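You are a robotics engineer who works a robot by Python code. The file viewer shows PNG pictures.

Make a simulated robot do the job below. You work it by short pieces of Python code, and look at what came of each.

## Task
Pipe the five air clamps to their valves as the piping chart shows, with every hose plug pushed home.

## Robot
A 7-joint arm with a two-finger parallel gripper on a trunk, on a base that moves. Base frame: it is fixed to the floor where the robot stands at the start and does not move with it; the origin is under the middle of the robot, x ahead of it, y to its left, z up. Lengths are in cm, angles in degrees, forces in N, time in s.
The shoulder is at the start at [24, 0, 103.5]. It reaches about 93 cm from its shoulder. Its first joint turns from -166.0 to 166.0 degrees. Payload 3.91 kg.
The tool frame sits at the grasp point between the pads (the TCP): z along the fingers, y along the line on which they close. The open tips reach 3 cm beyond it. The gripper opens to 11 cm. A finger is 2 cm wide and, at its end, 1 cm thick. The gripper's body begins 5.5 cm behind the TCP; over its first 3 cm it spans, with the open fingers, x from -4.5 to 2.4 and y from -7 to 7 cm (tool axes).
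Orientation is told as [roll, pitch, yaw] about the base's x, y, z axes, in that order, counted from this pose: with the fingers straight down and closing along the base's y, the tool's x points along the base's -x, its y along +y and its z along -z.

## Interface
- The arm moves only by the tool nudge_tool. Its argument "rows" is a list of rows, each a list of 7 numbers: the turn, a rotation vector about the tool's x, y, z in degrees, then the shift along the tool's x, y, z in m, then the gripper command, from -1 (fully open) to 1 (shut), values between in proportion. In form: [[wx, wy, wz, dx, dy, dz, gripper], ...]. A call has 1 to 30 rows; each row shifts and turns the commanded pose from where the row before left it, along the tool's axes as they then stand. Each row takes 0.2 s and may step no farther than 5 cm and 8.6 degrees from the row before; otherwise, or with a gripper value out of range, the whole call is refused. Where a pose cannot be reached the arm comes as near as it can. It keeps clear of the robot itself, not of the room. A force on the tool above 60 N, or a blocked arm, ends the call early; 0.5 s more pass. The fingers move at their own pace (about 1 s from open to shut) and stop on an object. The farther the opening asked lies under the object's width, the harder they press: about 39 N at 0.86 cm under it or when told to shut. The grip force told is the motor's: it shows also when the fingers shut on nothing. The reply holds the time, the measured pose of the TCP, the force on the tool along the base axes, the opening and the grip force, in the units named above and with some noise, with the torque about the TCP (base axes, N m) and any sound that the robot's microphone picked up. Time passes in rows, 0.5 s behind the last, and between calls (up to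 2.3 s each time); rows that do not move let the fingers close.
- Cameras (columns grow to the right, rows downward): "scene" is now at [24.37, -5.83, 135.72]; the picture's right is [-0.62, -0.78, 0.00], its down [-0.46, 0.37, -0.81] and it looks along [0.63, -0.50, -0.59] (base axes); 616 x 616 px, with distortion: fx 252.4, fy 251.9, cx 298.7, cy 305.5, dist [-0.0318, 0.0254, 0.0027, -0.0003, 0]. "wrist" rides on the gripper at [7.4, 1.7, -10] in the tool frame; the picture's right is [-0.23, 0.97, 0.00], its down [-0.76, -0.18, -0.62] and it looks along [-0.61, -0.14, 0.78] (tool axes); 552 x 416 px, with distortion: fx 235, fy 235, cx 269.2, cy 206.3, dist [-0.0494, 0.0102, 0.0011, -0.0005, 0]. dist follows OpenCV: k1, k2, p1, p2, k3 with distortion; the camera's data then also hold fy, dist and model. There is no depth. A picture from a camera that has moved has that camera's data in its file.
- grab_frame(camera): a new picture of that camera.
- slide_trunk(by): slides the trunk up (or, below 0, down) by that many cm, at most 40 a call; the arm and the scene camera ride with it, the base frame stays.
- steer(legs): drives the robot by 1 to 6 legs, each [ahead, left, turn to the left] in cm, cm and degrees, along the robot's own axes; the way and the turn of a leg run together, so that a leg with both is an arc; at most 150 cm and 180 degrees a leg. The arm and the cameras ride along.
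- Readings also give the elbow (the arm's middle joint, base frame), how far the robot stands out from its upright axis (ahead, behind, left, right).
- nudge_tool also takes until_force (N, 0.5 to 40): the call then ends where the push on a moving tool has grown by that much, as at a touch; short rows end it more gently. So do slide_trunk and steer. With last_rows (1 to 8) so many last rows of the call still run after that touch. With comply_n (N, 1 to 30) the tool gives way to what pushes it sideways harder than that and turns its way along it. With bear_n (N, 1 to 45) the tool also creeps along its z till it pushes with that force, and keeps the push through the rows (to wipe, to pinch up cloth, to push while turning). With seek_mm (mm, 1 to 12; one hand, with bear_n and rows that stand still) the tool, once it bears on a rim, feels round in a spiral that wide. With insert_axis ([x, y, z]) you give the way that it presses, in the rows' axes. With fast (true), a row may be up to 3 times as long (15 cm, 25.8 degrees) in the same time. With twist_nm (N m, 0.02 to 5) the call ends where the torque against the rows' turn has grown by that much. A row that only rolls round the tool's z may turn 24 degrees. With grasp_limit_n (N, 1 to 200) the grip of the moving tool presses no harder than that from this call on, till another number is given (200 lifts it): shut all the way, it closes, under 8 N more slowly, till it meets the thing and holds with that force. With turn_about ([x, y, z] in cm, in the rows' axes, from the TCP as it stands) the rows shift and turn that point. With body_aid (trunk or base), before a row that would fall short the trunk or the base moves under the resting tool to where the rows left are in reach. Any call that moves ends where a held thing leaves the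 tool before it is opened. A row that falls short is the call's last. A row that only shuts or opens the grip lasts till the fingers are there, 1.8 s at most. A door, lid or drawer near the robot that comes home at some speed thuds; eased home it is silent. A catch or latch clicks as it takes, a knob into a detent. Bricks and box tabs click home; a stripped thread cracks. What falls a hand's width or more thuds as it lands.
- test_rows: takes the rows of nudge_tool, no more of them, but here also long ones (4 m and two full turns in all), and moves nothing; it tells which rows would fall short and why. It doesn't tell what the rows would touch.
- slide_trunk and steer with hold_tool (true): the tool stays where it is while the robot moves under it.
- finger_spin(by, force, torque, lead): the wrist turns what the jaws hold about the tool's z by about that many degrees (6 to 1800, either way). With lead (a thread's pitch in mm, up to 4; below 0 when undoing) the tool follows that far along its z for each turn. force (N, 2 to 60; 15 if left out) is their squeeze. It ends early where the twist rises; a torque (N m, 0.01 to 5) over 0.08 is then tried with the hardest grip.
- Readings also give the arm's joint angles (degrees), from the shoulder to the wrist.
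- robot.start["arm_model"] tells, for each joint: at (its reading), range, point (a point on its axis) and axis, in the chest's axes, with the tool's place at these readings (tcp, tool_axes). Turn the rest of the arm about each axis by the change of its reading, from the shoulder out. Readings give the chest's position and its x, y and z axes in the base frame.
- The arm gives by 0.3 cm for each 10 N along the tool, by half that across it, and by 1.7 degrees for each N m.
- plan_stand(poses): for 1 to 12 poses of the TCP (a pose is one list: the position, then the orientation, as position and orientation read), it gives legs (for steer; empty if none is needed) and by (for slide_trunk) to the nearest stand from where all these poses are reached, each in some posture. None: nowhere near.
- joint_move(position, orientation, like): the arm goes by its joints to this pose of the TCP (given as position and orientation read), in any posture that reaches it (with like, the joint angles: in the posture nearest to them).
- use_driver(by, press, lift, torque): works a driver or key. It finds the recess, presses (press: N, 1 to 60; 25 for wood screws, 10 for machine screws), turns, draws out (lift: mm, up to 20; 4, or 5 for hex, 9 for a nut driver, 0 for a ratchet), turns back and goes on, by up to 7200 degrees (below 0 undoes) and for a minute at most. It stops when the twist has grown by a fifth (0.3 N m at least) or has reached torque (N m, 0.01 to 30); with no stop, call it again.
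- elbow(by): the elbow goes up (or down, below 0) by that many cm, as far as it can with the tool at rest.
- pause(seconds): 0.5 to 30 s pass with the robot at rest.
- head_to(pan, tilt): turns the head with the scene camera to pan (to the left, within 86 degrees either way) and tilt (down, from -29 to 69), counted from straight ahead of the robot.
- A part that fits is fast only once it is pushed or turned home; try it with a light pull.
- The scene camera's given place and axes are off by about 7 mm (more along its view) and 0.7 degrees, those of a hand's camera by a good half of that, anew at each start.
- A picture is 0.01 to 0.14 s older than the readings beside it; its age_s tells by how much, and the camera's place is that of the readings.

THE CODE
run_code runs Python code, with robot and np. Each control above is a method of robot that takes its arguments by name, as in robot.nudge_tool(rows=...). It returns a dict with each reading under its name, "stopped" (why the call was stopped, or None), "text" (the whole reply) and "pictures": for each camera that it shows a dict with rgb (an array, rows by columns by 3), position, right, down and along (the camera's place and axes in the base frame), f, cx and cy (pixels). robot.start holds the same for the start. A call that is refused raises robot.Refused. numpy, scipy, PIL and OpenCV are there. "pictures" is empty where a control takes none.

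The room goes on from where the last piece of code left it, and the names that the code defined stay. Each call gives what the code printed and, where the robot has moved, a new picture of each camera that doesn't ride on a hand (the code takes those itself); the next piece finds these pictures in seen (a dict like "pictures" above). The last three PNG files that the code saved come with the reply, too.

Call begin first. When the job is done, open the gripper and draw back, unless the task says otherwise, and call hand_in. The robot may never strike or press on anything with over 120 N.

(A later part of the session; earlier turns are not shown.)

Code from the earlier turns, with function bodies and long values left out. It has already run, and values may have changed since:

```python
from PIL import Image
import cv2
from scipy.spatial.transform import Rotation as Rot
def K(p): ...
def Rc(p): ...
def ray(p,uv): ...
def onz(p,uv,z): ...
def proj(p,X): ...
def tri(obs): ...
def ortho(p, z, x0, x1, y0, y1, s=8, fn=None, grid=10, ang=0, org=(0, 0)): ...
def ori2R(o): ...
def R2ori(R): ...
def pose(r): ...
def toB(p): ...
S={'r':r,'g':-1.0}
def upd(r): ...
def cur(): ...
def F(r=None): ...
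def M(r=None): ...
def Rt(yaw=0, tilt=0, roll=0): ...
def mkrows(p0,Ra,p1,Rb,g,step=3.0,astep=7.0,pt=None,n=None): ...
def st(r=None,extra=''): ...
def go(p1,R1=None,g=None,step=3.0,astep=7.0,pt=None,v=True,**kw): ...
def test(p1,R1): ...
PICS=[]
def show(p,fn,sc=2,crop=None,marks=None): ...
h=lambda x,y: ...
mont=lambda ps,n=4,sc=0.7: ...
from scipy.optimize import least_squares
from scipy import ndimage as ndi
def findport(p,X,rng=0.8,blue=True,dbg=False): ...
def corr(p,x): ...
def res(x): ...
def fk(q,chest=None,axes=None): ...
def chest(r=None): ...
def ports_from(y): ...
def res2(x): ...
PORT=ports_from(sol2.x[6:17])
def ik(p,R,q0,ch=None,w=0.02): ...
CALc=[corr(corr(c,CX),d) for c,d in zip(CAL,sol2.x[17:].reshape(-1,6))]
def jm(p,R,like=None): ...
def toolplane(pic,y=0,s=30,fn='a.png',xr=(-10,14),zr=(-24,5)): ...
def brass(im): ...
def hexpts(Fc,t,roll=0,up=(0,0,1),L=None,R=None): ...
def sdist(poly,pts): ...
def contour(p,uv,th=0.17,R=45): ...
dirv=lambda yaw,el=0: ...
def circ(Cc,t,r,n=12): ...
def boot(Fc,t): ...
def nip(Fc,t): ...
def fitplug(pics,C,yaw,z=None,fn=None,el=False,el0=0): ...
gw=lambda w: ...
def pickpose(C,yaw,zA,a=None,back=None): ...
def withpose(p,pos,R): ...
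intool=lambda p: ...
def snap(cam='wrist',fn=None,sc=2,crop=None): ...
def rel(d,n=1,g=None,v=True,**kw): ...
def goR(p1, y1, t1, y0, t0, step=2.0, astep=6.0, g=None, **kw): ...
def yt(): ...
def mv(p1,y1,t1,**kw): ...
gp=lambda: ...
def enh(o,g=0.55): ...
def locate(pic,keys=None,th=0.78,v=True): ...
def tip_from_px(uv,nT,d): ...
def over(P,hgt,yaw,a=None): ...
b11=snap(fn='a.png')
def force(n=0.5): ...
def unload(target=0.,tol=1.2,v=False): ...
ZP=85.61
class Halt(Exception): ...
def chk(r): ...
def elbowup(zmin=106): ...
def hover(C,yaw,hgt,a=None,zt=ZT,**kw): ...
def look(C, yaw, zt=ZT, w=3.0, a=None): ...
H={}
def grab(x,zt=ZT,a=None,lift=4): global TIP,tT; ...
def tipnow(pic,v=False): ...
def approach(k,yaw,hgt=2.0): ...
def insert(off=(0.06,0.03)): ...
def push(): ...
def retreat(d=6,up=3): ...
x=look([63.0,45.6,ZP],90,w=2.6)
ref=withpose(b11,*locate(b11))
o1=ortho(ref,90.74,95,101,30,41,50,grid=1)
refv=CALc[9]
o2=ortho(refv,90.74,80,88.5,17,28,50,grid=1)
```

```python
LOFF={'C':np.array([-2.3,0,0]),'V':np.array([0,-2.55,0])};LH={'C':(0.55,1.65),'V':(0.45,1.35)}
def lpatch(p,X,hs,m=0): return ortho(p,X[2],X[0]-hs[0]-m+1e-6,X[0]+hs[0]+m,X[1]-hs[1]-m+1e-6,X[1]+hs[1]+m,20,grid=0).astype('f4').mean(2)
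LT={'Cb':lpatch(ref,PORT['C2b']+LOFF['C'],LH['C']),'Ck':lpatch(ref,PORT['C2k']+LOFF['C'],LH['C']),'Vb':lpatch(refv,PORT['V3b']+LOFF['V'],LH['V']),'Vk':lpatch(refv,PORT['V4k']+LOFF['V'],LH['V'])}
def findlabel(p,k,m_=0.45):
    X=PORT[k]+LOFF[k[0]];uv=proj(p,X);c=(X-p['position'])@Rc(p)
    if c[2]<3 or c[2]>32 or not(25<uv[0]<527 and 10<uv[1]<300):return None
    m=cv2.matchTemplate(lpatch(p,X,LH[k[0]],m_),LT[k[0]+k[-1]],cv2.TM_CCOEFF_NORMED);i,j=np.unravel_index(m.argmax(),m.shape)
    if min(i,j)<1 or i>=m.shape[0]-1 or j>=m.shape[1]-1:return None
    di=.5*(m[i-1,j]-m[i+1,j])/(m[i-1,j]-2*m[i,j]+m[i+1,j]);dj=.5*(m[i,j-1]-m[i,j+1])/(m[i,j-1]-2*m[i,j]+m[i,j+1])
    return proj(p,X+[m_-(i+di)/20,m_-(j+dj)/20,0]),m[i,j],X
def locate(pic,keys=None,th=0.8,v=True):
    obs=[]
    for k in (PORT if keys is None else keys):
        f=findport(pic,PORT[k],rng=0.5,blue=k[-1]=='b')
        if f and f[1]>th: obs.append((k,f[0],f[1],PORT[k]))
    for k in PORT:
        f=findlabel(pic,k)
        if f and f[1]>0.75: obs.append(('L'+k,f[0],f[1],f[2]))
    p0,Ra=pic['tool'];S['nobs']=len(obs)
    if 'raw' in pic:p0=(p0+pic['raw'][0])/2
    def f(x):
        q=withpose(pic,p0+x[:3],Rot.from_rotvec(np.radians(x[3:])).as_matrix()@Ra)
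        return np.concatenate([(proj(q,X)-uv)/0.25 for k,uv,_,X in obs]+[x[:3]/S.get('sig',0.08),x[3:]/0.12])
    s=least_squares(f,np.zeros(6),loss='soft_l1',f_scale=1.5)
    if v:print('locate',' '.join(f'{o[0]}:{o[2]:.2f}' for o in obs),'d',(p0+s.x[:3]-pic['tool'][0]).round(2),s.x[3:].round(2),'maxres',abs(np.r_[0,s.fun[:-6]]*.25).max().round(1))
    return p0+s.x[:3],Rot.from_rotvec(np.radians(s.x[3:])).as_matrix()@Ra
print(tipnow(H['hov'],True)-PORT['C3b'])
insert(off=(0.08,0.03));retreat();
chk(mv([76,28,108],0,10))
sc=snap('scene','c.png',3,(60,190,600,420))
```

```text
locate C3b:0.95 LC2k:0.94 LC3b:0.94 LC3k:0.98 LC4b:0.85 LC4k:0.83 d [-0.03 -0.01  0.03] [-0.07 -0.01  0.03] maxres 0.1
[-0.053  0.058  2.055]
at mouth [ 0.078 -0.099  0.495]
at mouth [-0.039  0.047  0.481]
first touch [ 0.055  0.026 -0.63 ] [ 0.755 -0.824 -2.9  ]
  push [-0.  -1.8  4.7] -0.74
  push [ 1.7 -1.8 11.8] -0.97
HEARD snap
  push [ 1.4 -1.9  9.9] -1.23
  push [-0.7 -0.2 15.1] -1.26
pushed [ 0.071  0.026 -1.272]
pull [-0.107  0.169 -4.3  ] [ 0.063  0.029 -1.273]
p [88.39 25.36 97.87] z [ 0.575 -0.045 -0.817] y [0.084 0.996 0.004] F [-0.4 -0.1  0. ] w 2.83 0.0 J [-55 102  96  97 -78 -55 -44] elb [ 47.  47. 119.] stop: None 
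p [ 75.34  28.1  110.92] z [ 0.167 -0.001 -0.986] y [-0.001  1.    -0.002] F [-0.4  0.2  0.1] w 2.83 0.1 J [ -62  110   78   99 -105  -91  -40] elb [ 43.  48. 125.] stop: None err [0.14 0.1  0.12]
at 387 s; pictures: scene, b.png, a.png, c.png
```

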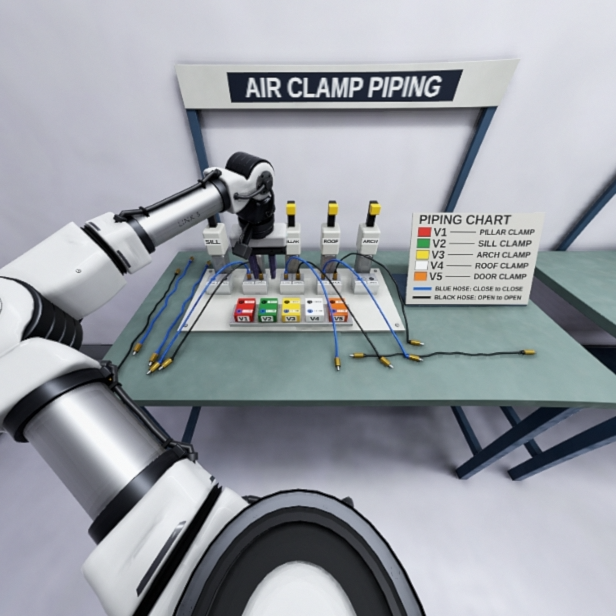

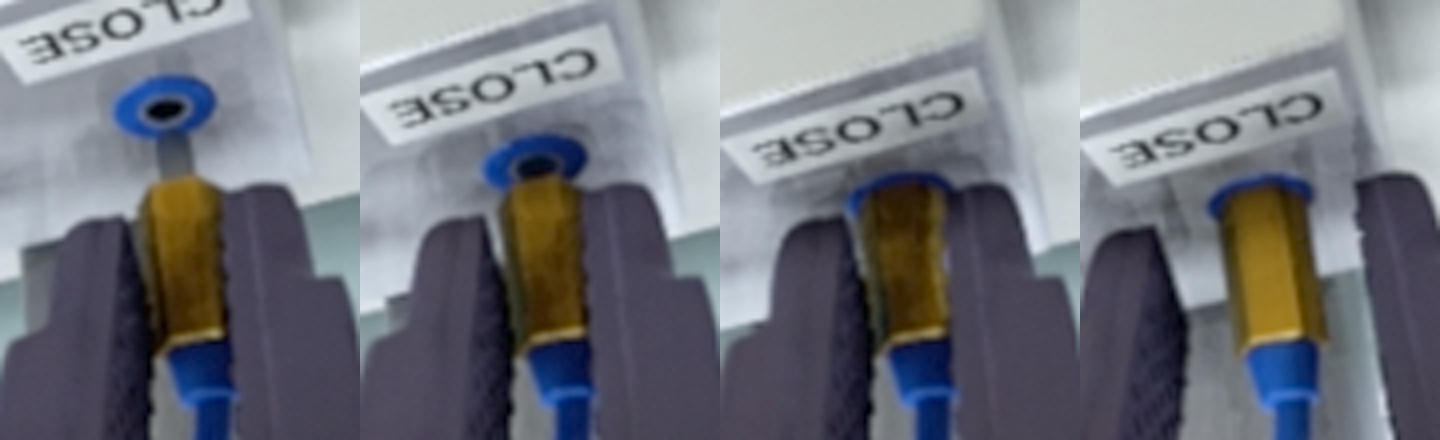

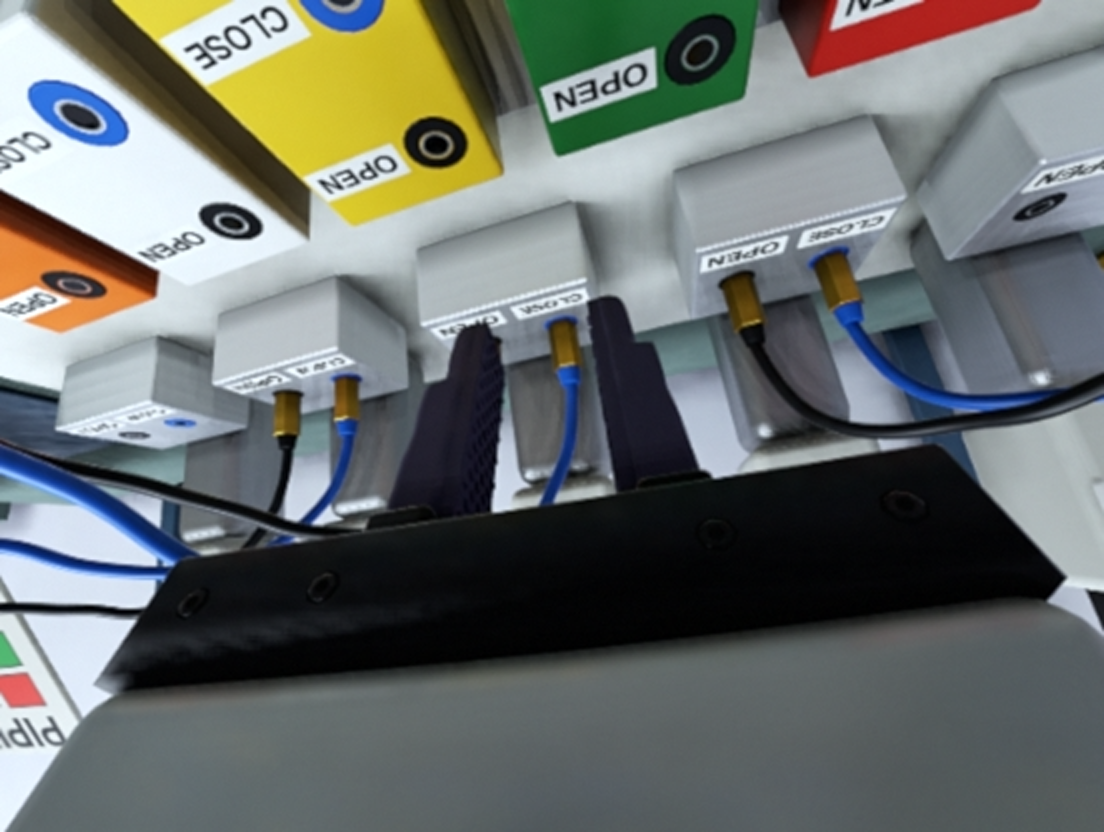

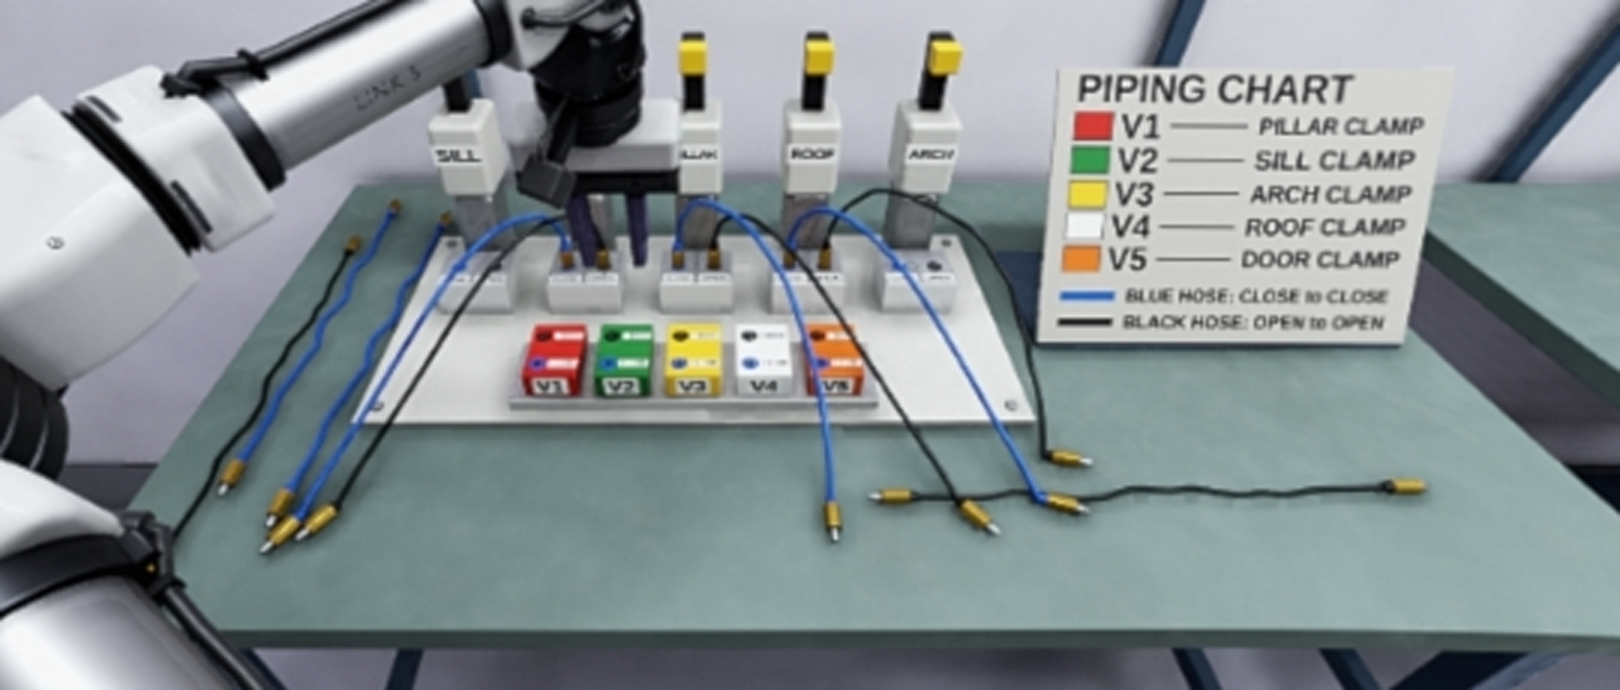

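```python
chk(mv([64,10,104],-45,0))
v1=snap(fn='a.png')
chk(mv([62,-2,100],0,0))
v2=snap(fn='b.png')
ortho(v2,ZP,56,80,-22,16,25,'c.png',grid=2);
```

```text
p [ 63.82  10.08 106.93] z [ 0.006  0.004 -1.   ] y [0.712 0.702 0.007] F [-0.3 -0.3  0.4] w 2.83 0.1 J [ -48  107   76  117 -111  -94  -26] elb [ 49.  43. 124.] stop: None err [ 0.04 -0.13  0.03]
p [ 61.64  -1.94 102.82] z [-0.009 -0.002 -1.   ] y [-0.004  1.    -0.002] F [-0.4 -0.4 -0.4] w 2.83 0.0 J [ -29  107   84  114 -108  -89  -86] elb [ 55.  34. 123.] stop: None err [-0.06  0.06 -0.08]
at 392 s; pictures: scene, a.png, b.png, c.png
```

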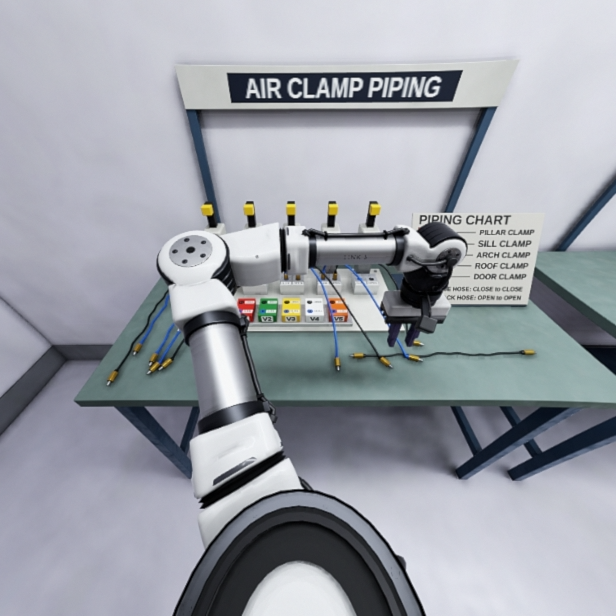

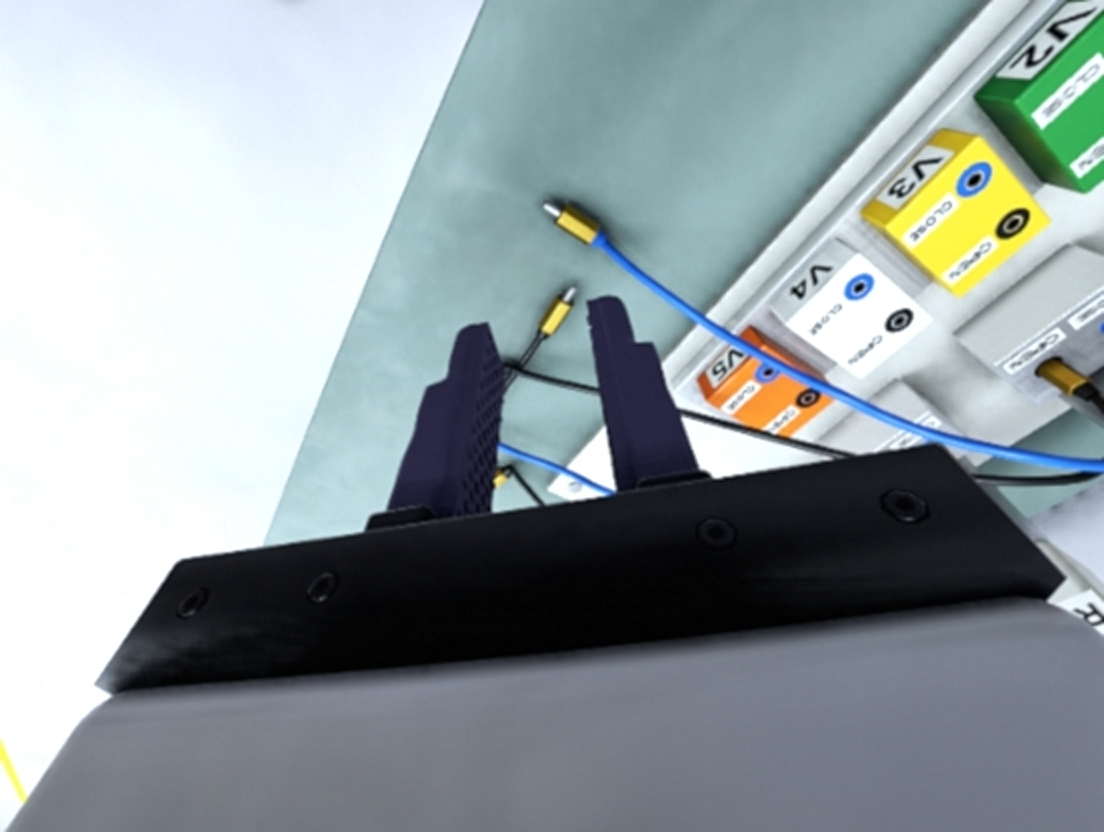

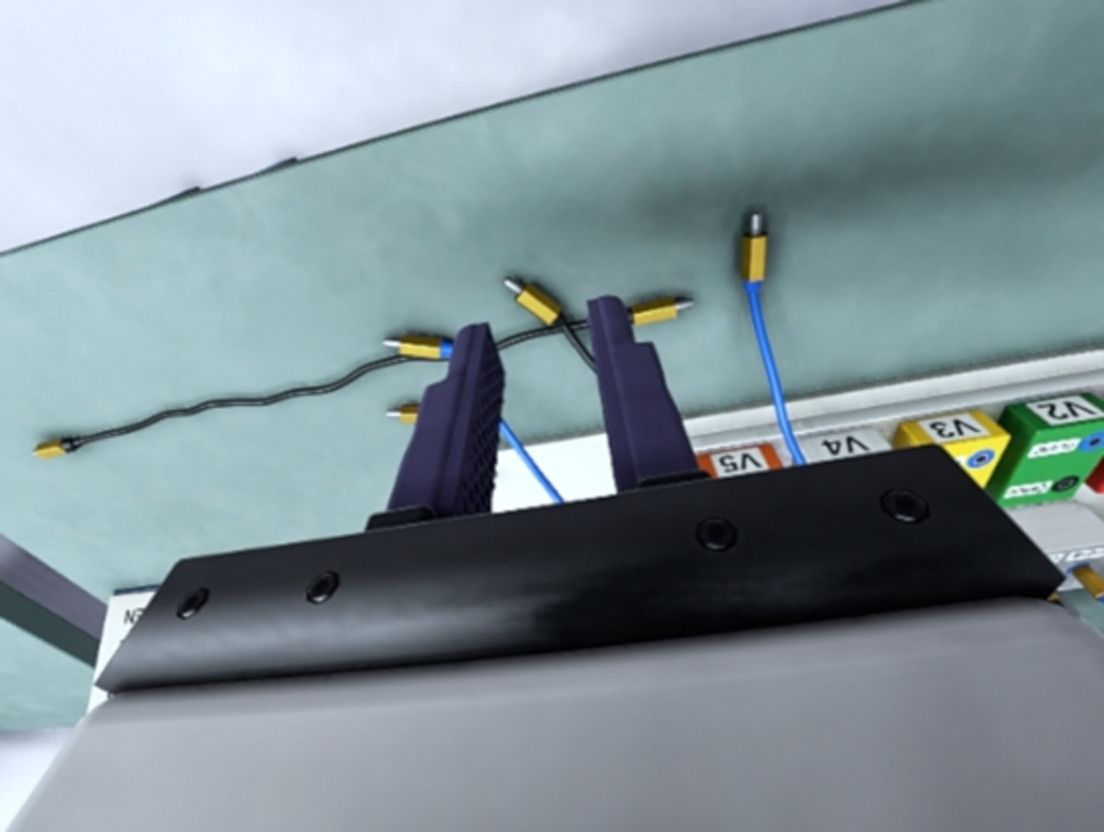

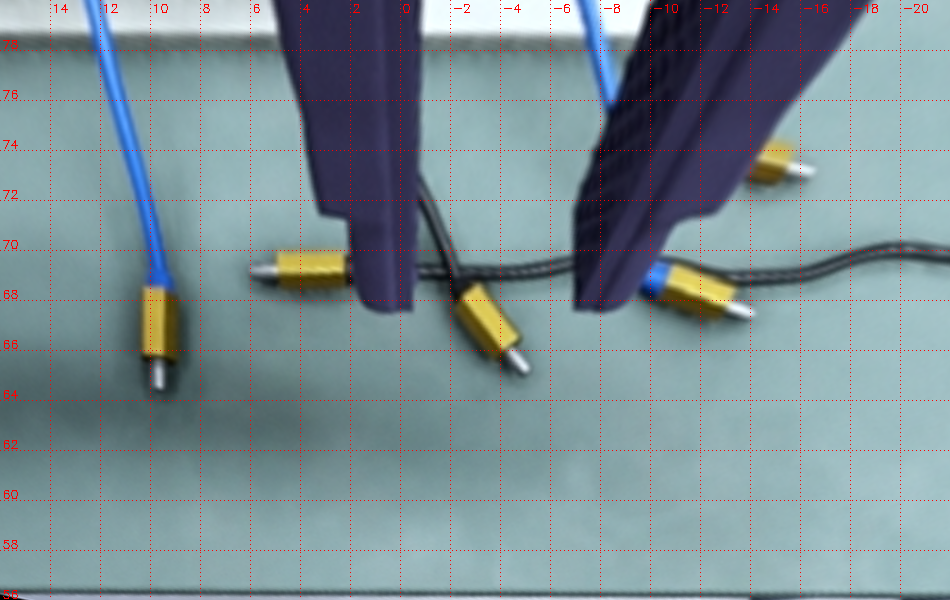

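```python
ANG=45;BACK=1.8
x0,rms=fitplug([v2],np.array([67.1,-3.6,ZP]),-143,z=ZP);print(x0,rms)
chk(mv([66,-4,102],37,-25))
x=look(x0[:3],x0[3],w=3.0)
xe,rms=fitplug([v2,PICS[-1]],x[:3],x[3],el=True,fn='b.png');print('3d',xe,rms)
snap(fn='a.png');
```

```text
[  67.142   -3.419   85.61  -142.919    4.648    0.29     0.   ] 0.23
p [ 66.84  -3.31 104.78] z [-0.331 -0.253 -0.909] y [-0.605  0.796 -0.002] F [1.2 0.4 0.6] w 2.83 0.1 J [ -28  101   84   94 -126  -88 -105] elb [ 57.  34. 120.] stop: None err [0.07 0.11 0.02]
p [68.58 -2.46 94.74] z [-0.565 -0.429 -0.705] y [-0.602  0.798 -0.002] F [-0.2  0.5  0.3] w 3.03 0.1 J [ -28   84   88   85 -129  -89  -93] elb [ 57.  34. 109.] stop: None err [-0.09 -0.2  -0.09]
fit1 [  67.011   -3.5     85.61  -141.356    0.933   -1.093    0.   ] 2.27
Traceback (most recent call last):
  File "code49", line 5, in <module>
    x=look(x0[:3],x0[3],w=3.0)
  File "code32", line 20, in look
    if rms>0.7 or np.linalg.norm(x[:2]-C[:2])>2.0: show(p1,'a.png',2,marks=proj(p1,C));raise Halt('poor fit')
                                                                                       ^^^^^^^^^^^^^^^^^^^^^^
Halt: poor fit
at 395 s; pictures: scene, a.png
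```

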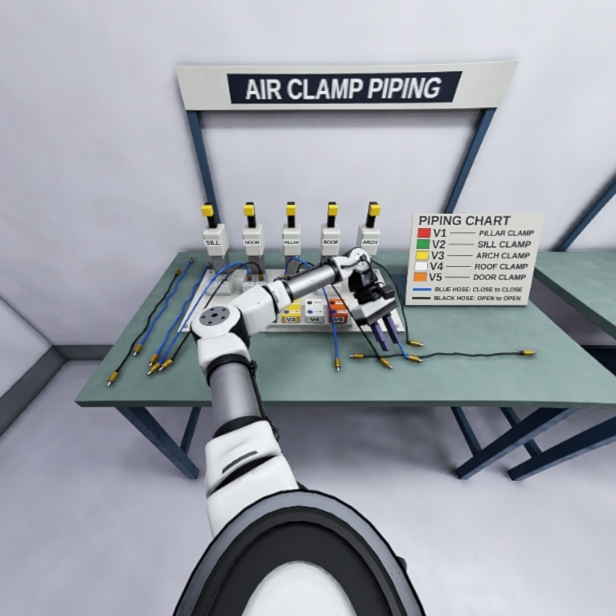

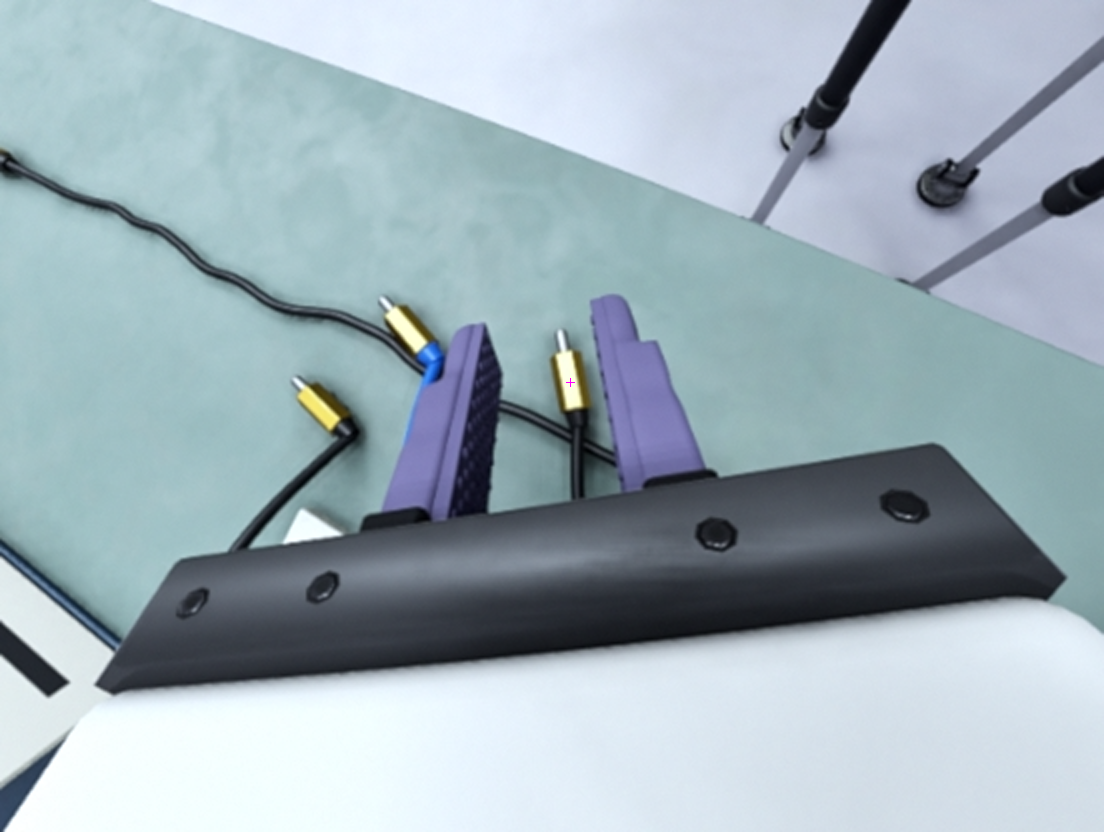

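```python
def contour(p,uv,th=0.17,R=45):
    B=brass(p['rgb']);x0,y0=max(0,int(uv[0])-R),max(0,int(uv[1])-R);sl=np.s_[y0:int(uv[1])+R,x0:int(uv[0])+R]
    up=cv2.resize(B[sl],None,fx=4,fy=4,interpolation=cv2.INTER_CUBIC)
    m=ndi.binary_opening(up>th,iterations=2)
    wh=cv2.resize(p['rgb'][sl][...,:2].min(2),None,fx=4,fy=4)>238
    m2=ndi.binary_fill_holes(m|(wh&ndi.binary_dilation(m,iterations=14)));lab,n=ndi.label(m2)
    if n==0:return None
    cs=np.array(ndi.center_of_mass(m2,lab,range(1,n+1)))[:,::-1];sz=ndi.sum(m2,lab,range(1,n+1))
    d=np.linalg.norm((cs+.5)/4-.5+[x0,y0]-uv,axis=1)+1e3*(sz<400);k=d.argmin()+1
    hull=cv2.convexHull(np.argwhere((lab==k)&m)[:,::-1].astype('i4'));mm=np.zeros(m.shape,'u1');cv2.fillConvexPoly(mm,hull,1)
    c=max(cv2.findContours(mm,cv2.RETR_EXTERNAL,cv2.CHAIN_APPROX_NONE)[0],key=len)[::3,0].astype(float)
    return (c+.5)/4-.5+[x0,y0]
print(fitplug([PICS[-1]],x0[:3],x0[3],z=ZP))
x=look(x0[:3],x0[3],w=2.2)
xe,rms=fitplug([v2,PICS[-1]],x[:3],x[3],el=True,fn='b.png');print('3d',xe,rms)
snap(fn='a.png');
```

```text
(array([  67.164,   -3.4  ,   85.61 , -141.609,    0.517,    0.068,   -0.   ]), np.float64(0.19))
p [68.75 -2.24 94.77] z [-0.566 -0.428 -0.705] y [-0.601  0.799 -0.002] F [-0.8  0.7  0.9] w 2.27 0.1 J [ -29   84   88   84 -129  -89  -93] elb [ 57.  34. 109.] stop: None err [ 0.08  0.02 -0.06]
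fit1 [  67.141   -3.441   85.61  -143.997   -0.719   -0.188    0.   ] 0.29
p [68.88 -2.25 90.49] z [-0.575 -0.411 -0.707] y [-0.585  0.811  0.005] F [-0.5  0.   0. ] w 2.27 0.1 J [ -28   82   91   83 -127  -88  -89] elb [ 57.  34. 107.] stop: None err [0.19 0.06 0.16]
fit2 [  67.246   -3.322   85.61  -141.346    0.82     0.353   -0.   ] 0.28
3d [  67.226   -3.345   85.564 -141.507    4.309    0.432   -0.725] 0.31
at 397 s; pictures: scene, b.png, a.png
```

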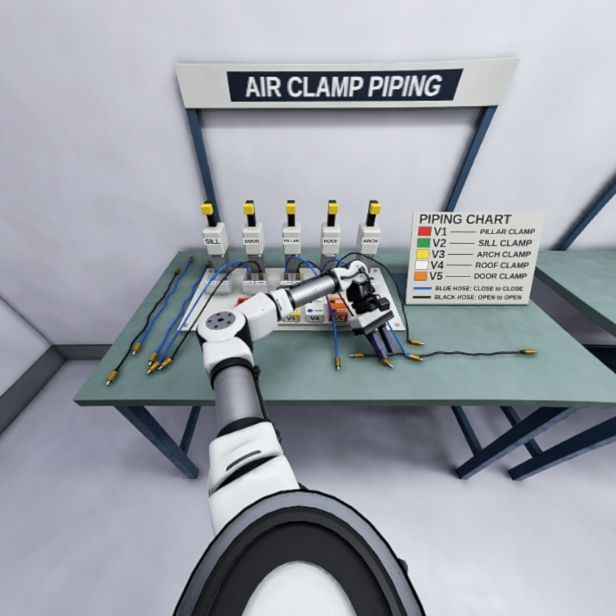

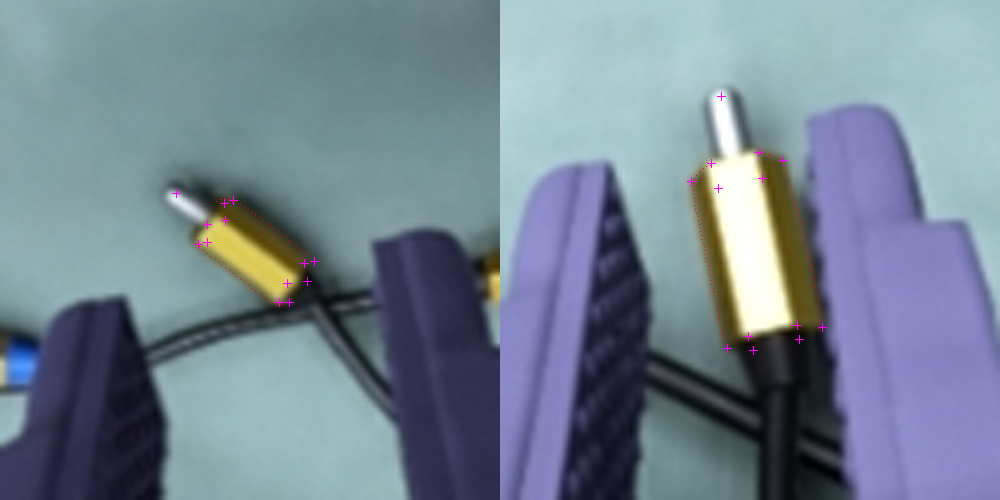

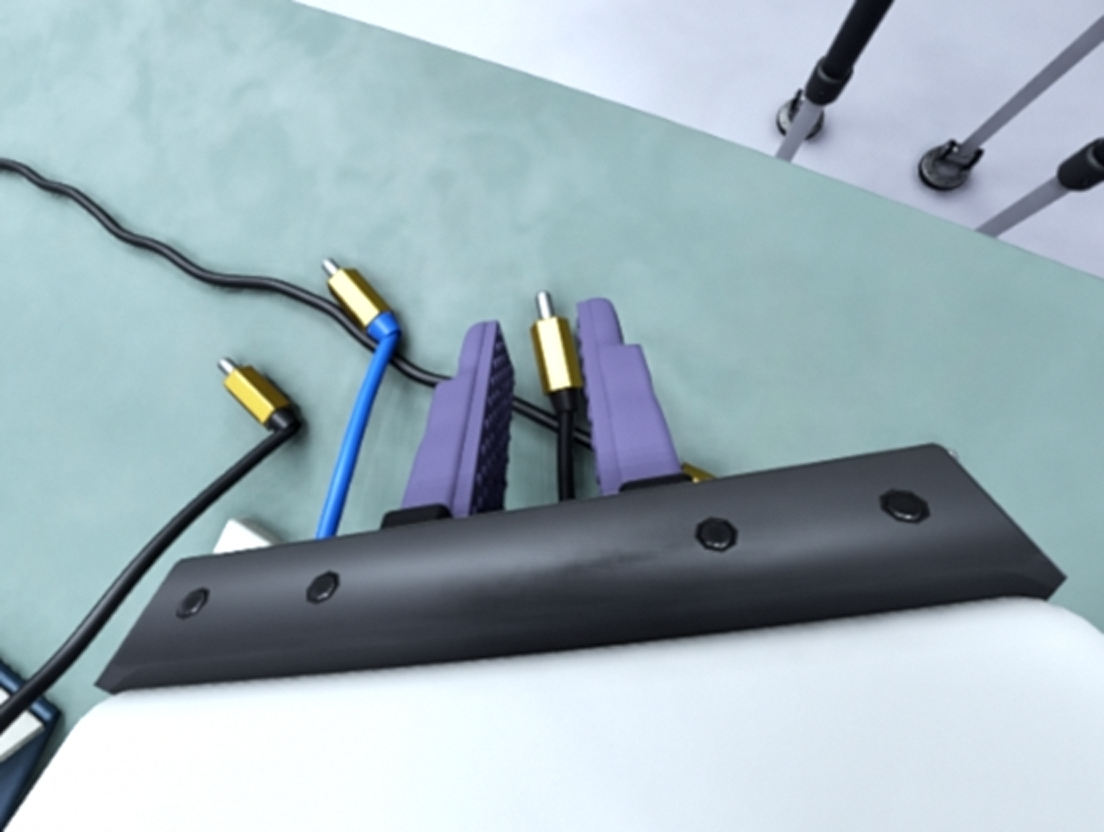

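```python
grab(x)
Image.open('b.png').save('c.png')
chk(mv([71,0,101],35,-20,until_force=8));chk(mv([74,14,104],15,20,until_force=8));chk(mv([78,34,103],0,45,until_force=8))
approach('V1k',0)
```

```text
touch A [67.454 -3.007 85.172] True
in tool [ 0.655 -0.087  3.793] [0.707 0.014 0.707] roll 3.0 0.35
p [68.5  -2.16 91.87] z [-0.548 -0.445 -0.708] y [-0.624  0.781 -0.007] F [ 0.2 -0.6  0.1] w 1.36 38.7 J [ -30   82   89   86 -127  -87  -93] elb [ 57.  35. 107.] stop: None 
p [ 71.82   0.33 103.85] z [-0.283 -0.19  -0.94 ] y [-0.572  0.82   0.007] F [ 0.3 -1.  -0.5] w 1.36 39.5 J [ -28  102   85   87 -121  -94  -97] elb [ 57.  33. 119.] stop: None err [ 0.24 -0.08  0.02]
p [ 72.4   13.72 106.65] z [ 0.333  0.093 -0.938] y [-0.264  0.964  0.002] F [-0.2  0.3 -0.6] w 1.36 39.3 J [-49 109  80 115 -91 -88 -82] elb [ 49.  44. 124.] stop: None err [-0.37  0.05  0.03]
p [ 75.9   34.03 104.72] z [ 0.706 -0.002 -0.708] y [-0.002  1.    -0.005] F [ 0.2 -0.2 -0.4] w 1.36 39.5 J [-82  95  81 123 -67 -62 -49] elb [ 32.  55. 116.] stop: None err [ 0.16  0.03 -0.12]
p [82.29 38.03 99.11] z [ 0.705  0.004 -0.71 ] y [-0.002  1.     0.004] F [-0.3  0.9 -0.4] w 1.36 39.2 J [-77  91  88 109 -64 -55 -41] elb [ 36.  54. 112.] stop: None err [-0.08 -0.12  0.  ]
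locate V1b:0.95 C1k:0.87 V2b:0.95 V3k:0.83 LV1b:0.89 LV1k:0.92 LV2b:0.90 LV2k:0.85 LV3k:0.75 d [ 0.1  -0.13  0.07] [0.05 0.04 0.13] maxres 0.3
tip [0.191 0.015 1.972]
at 429 s; pictures: scene, c.png, b.png, a.png
```

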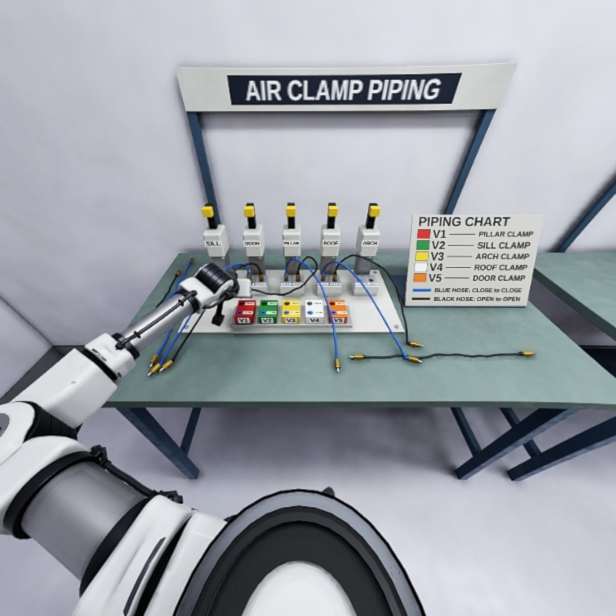

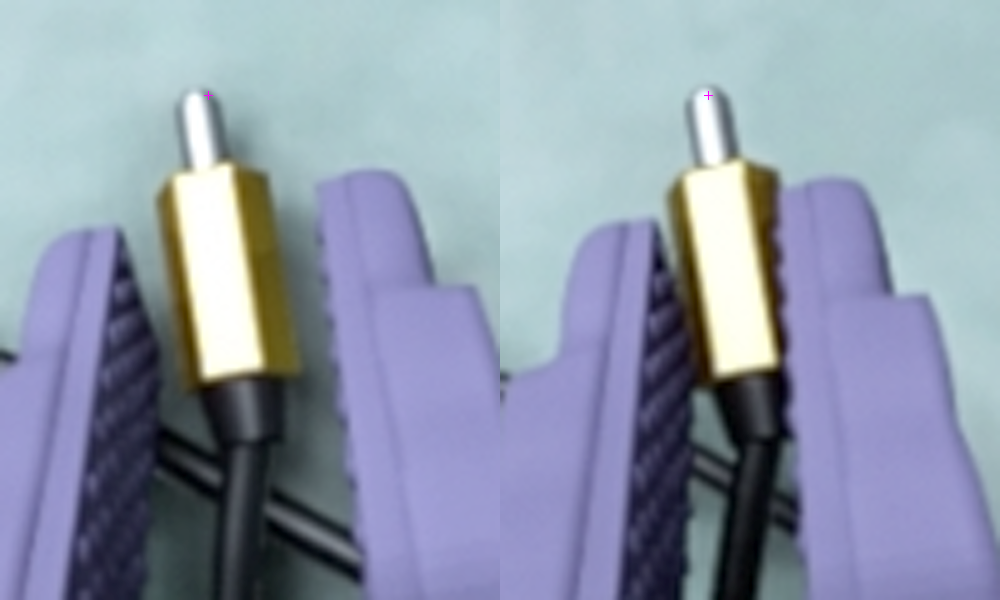

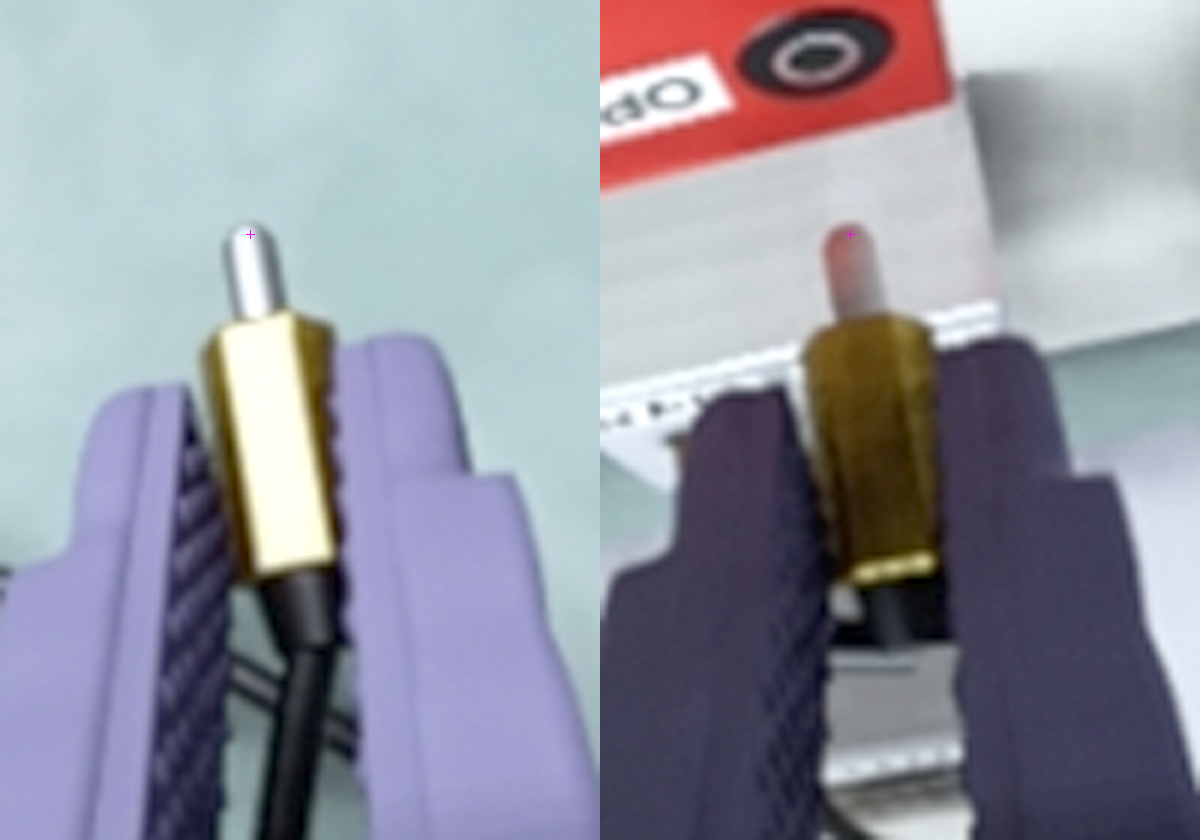

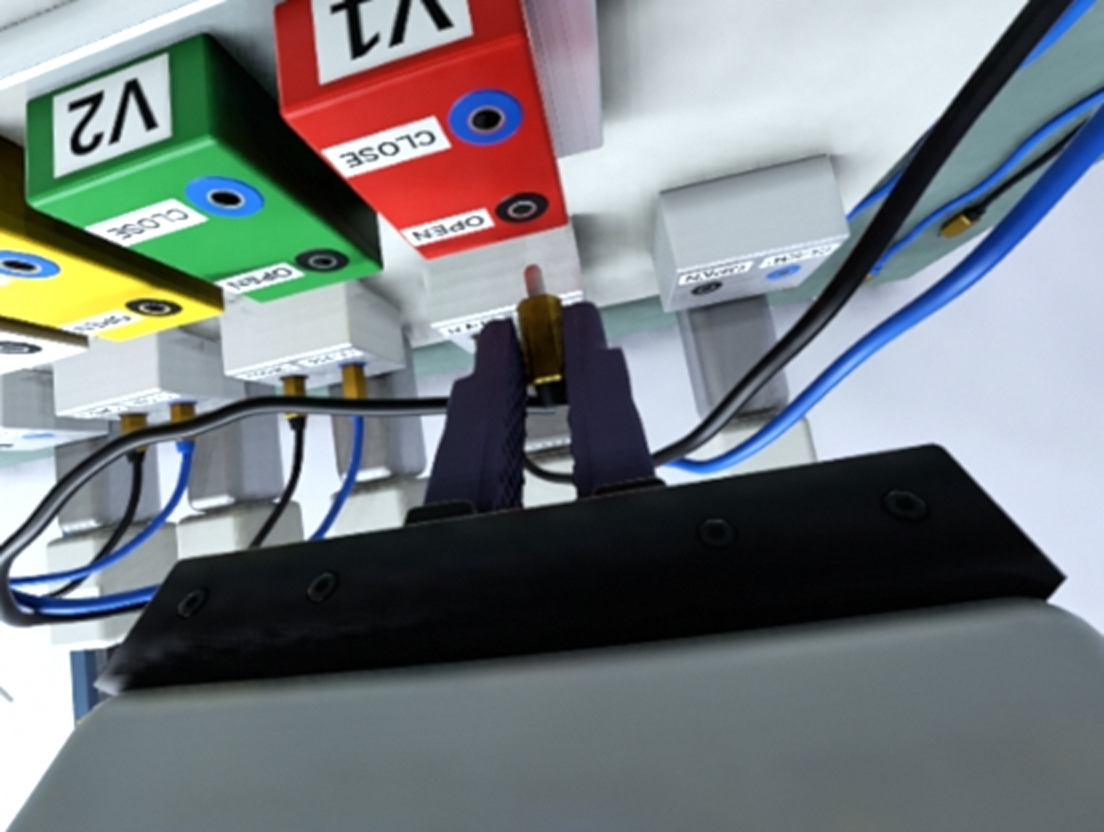

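```python
insert(off=(0.02,0.03));retreat();
chk(mv([74,30,108],0,10,until_force=8))
v3=snap(fn='a.png')
sc=snap('scene','c.png',4,(130,220,450,400))
```

```text
at mouth [0.017 0.112 0.492]
at mouth [ 0.007 -0.031  0.496]
first touch [ 0.046  0.014 -0.573] [ 0.495  0.903 -2.4  ]
  push [0.3 1.6 5.7] -0.61
  push [-0.2  3.9 12.2] -0.85
HEARD snap
  push [ 0.4  1.4 11.8] -1.23
  push [ 0.7  1.1 15.4] -1.24
pushed [ 0.059  0.02  -1.206]
pull [-0.586  0.931 -4.4  ] [ 0.032  0.029 -1.201]
p [75.67 38.11 97.6 ] z [ 0.711 -0.006 -0.703] y [ 0.006  1.    -0.002] F [-0.6  0.2  0.8] w 2.84 0.1 J [-87  86  90 121 -58 -56 -43] elb [ 30.  56. 111.] stop: None 
p [ 73.44  30.04 110.75] z [ 0.174 -0.004 -0.985] y [ 0.002  1.    -0.003] F [-0.6 -0.4  0.9] w 2.84 0.0 J [ -67  106   76  104 -103  -91  -39] elb [ 41.  50. 124.] stop: None err [ 0.23  0.04 -0.05]
at 456 s; pictures: scene, b.png, a.png, c.png
```

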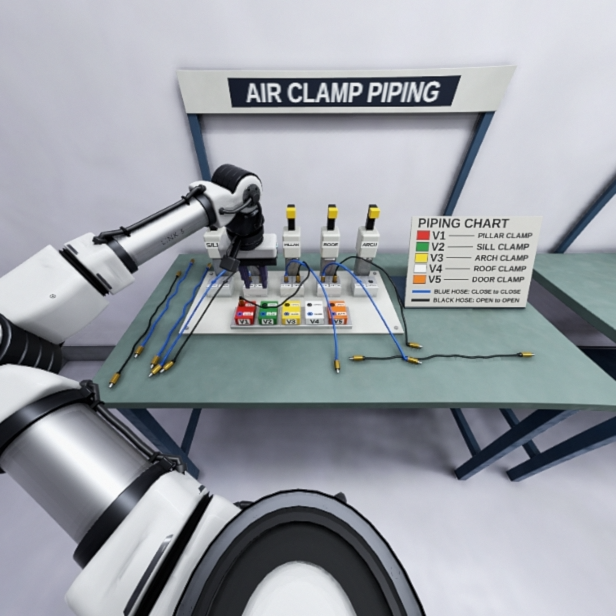

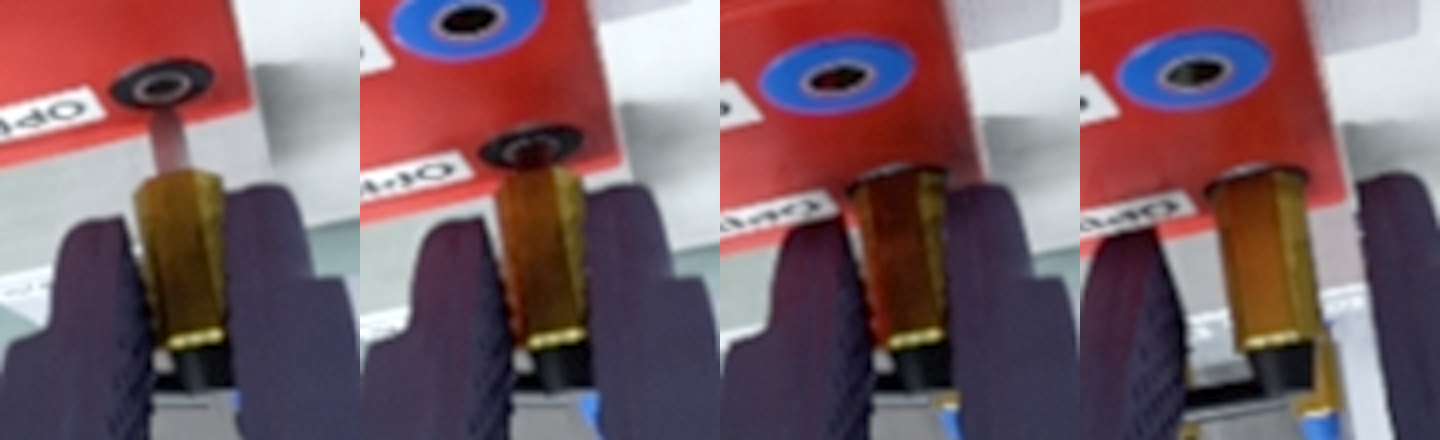

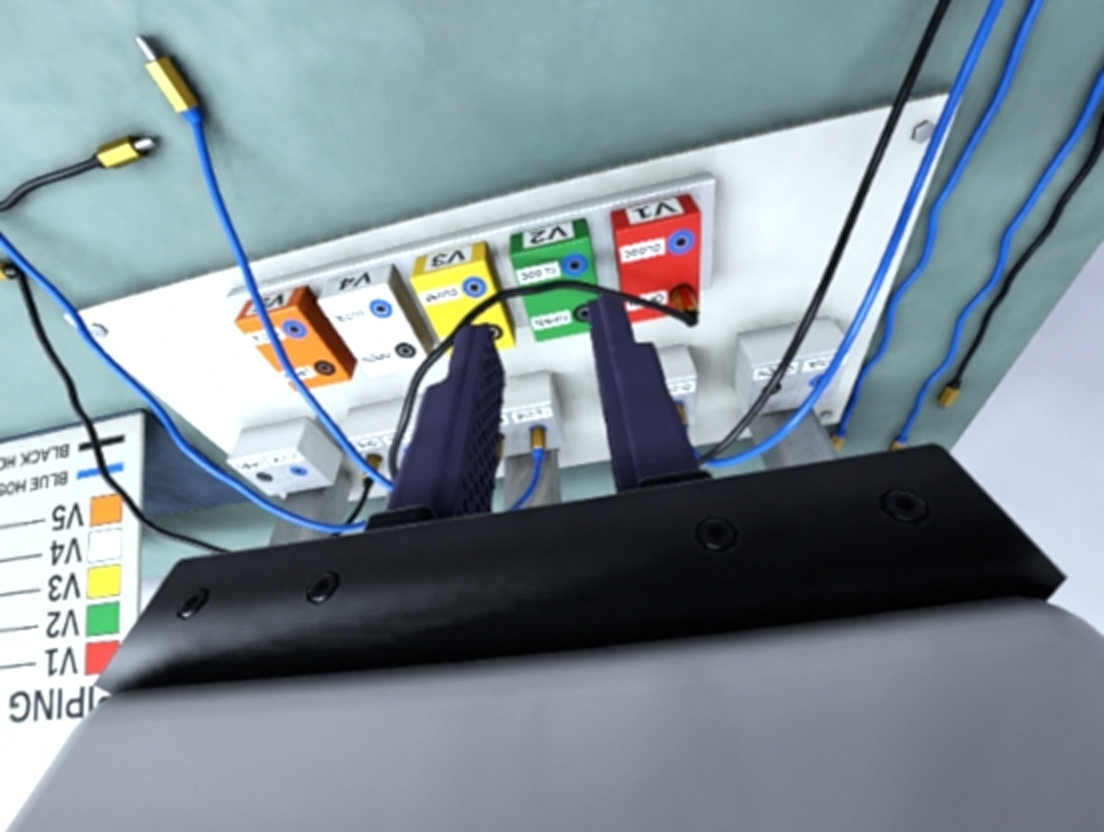

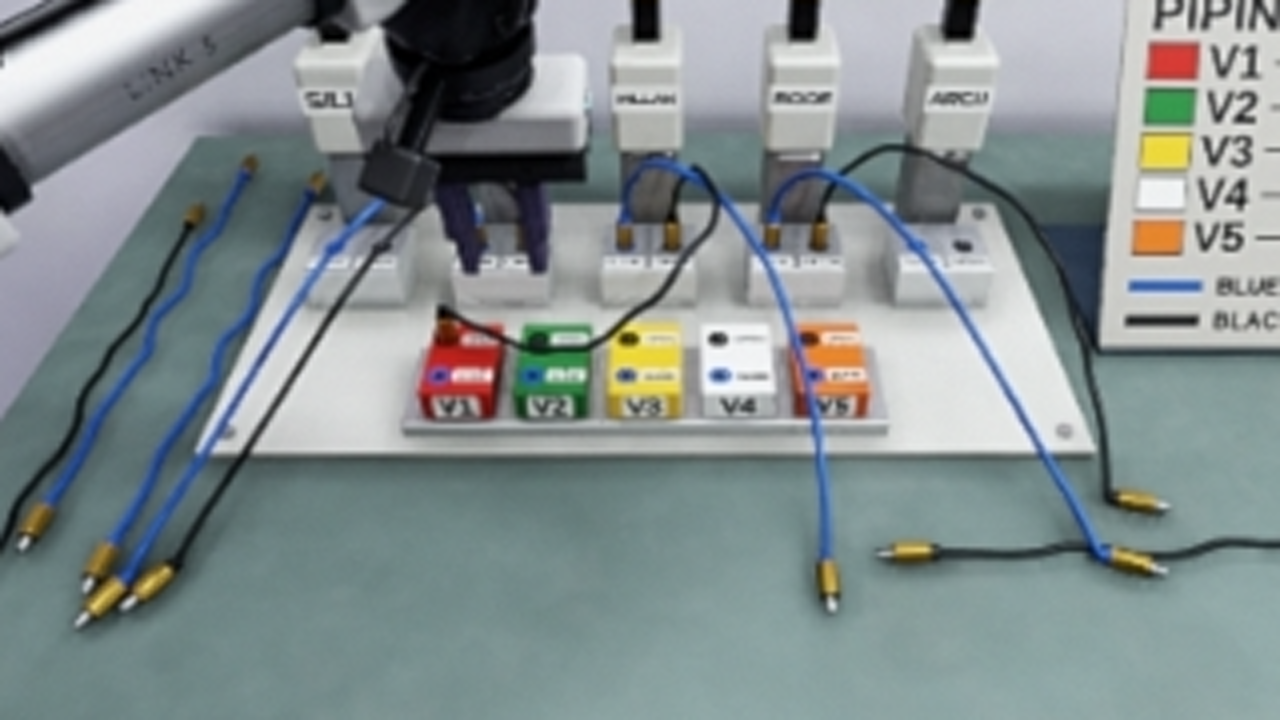

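```python
chk(mv([80,22,106],0,5,g=-1))
v4=snap(fn='a.png')
chk(mv([74,22,100],0,40))
v5=snap(fn='b.png')
ortho(v4,90.74,78,102,0,46,25,'c.png',grid=2);
```

```text
p [ 79.44  22.15 108.79] z [ 0.085  0.005 -0.996] y [-0.002  1.     0.005] F [0.3 0.4 0.3] w 11.01 0.0 J [ -48  107   82   89 -104  -94  -42] elb [ 49.  43. 123.] stop: None err [-0.01  0.15 -0.07]
p [ 71.93  21.68 102.04] z [ 0.641  0.003 -0.767] y [-0.002  1.     0.003] F [ 0.3  0.8 -0.3] w 11.01 0.0 J [-70 102  85 133 -64 -70 -71] elb [ 39.  52. 120.] stop: None err [ 0.03 -0.32  0.01]
at 460 s; pictures: scene, a.png, b.png, c.png
```

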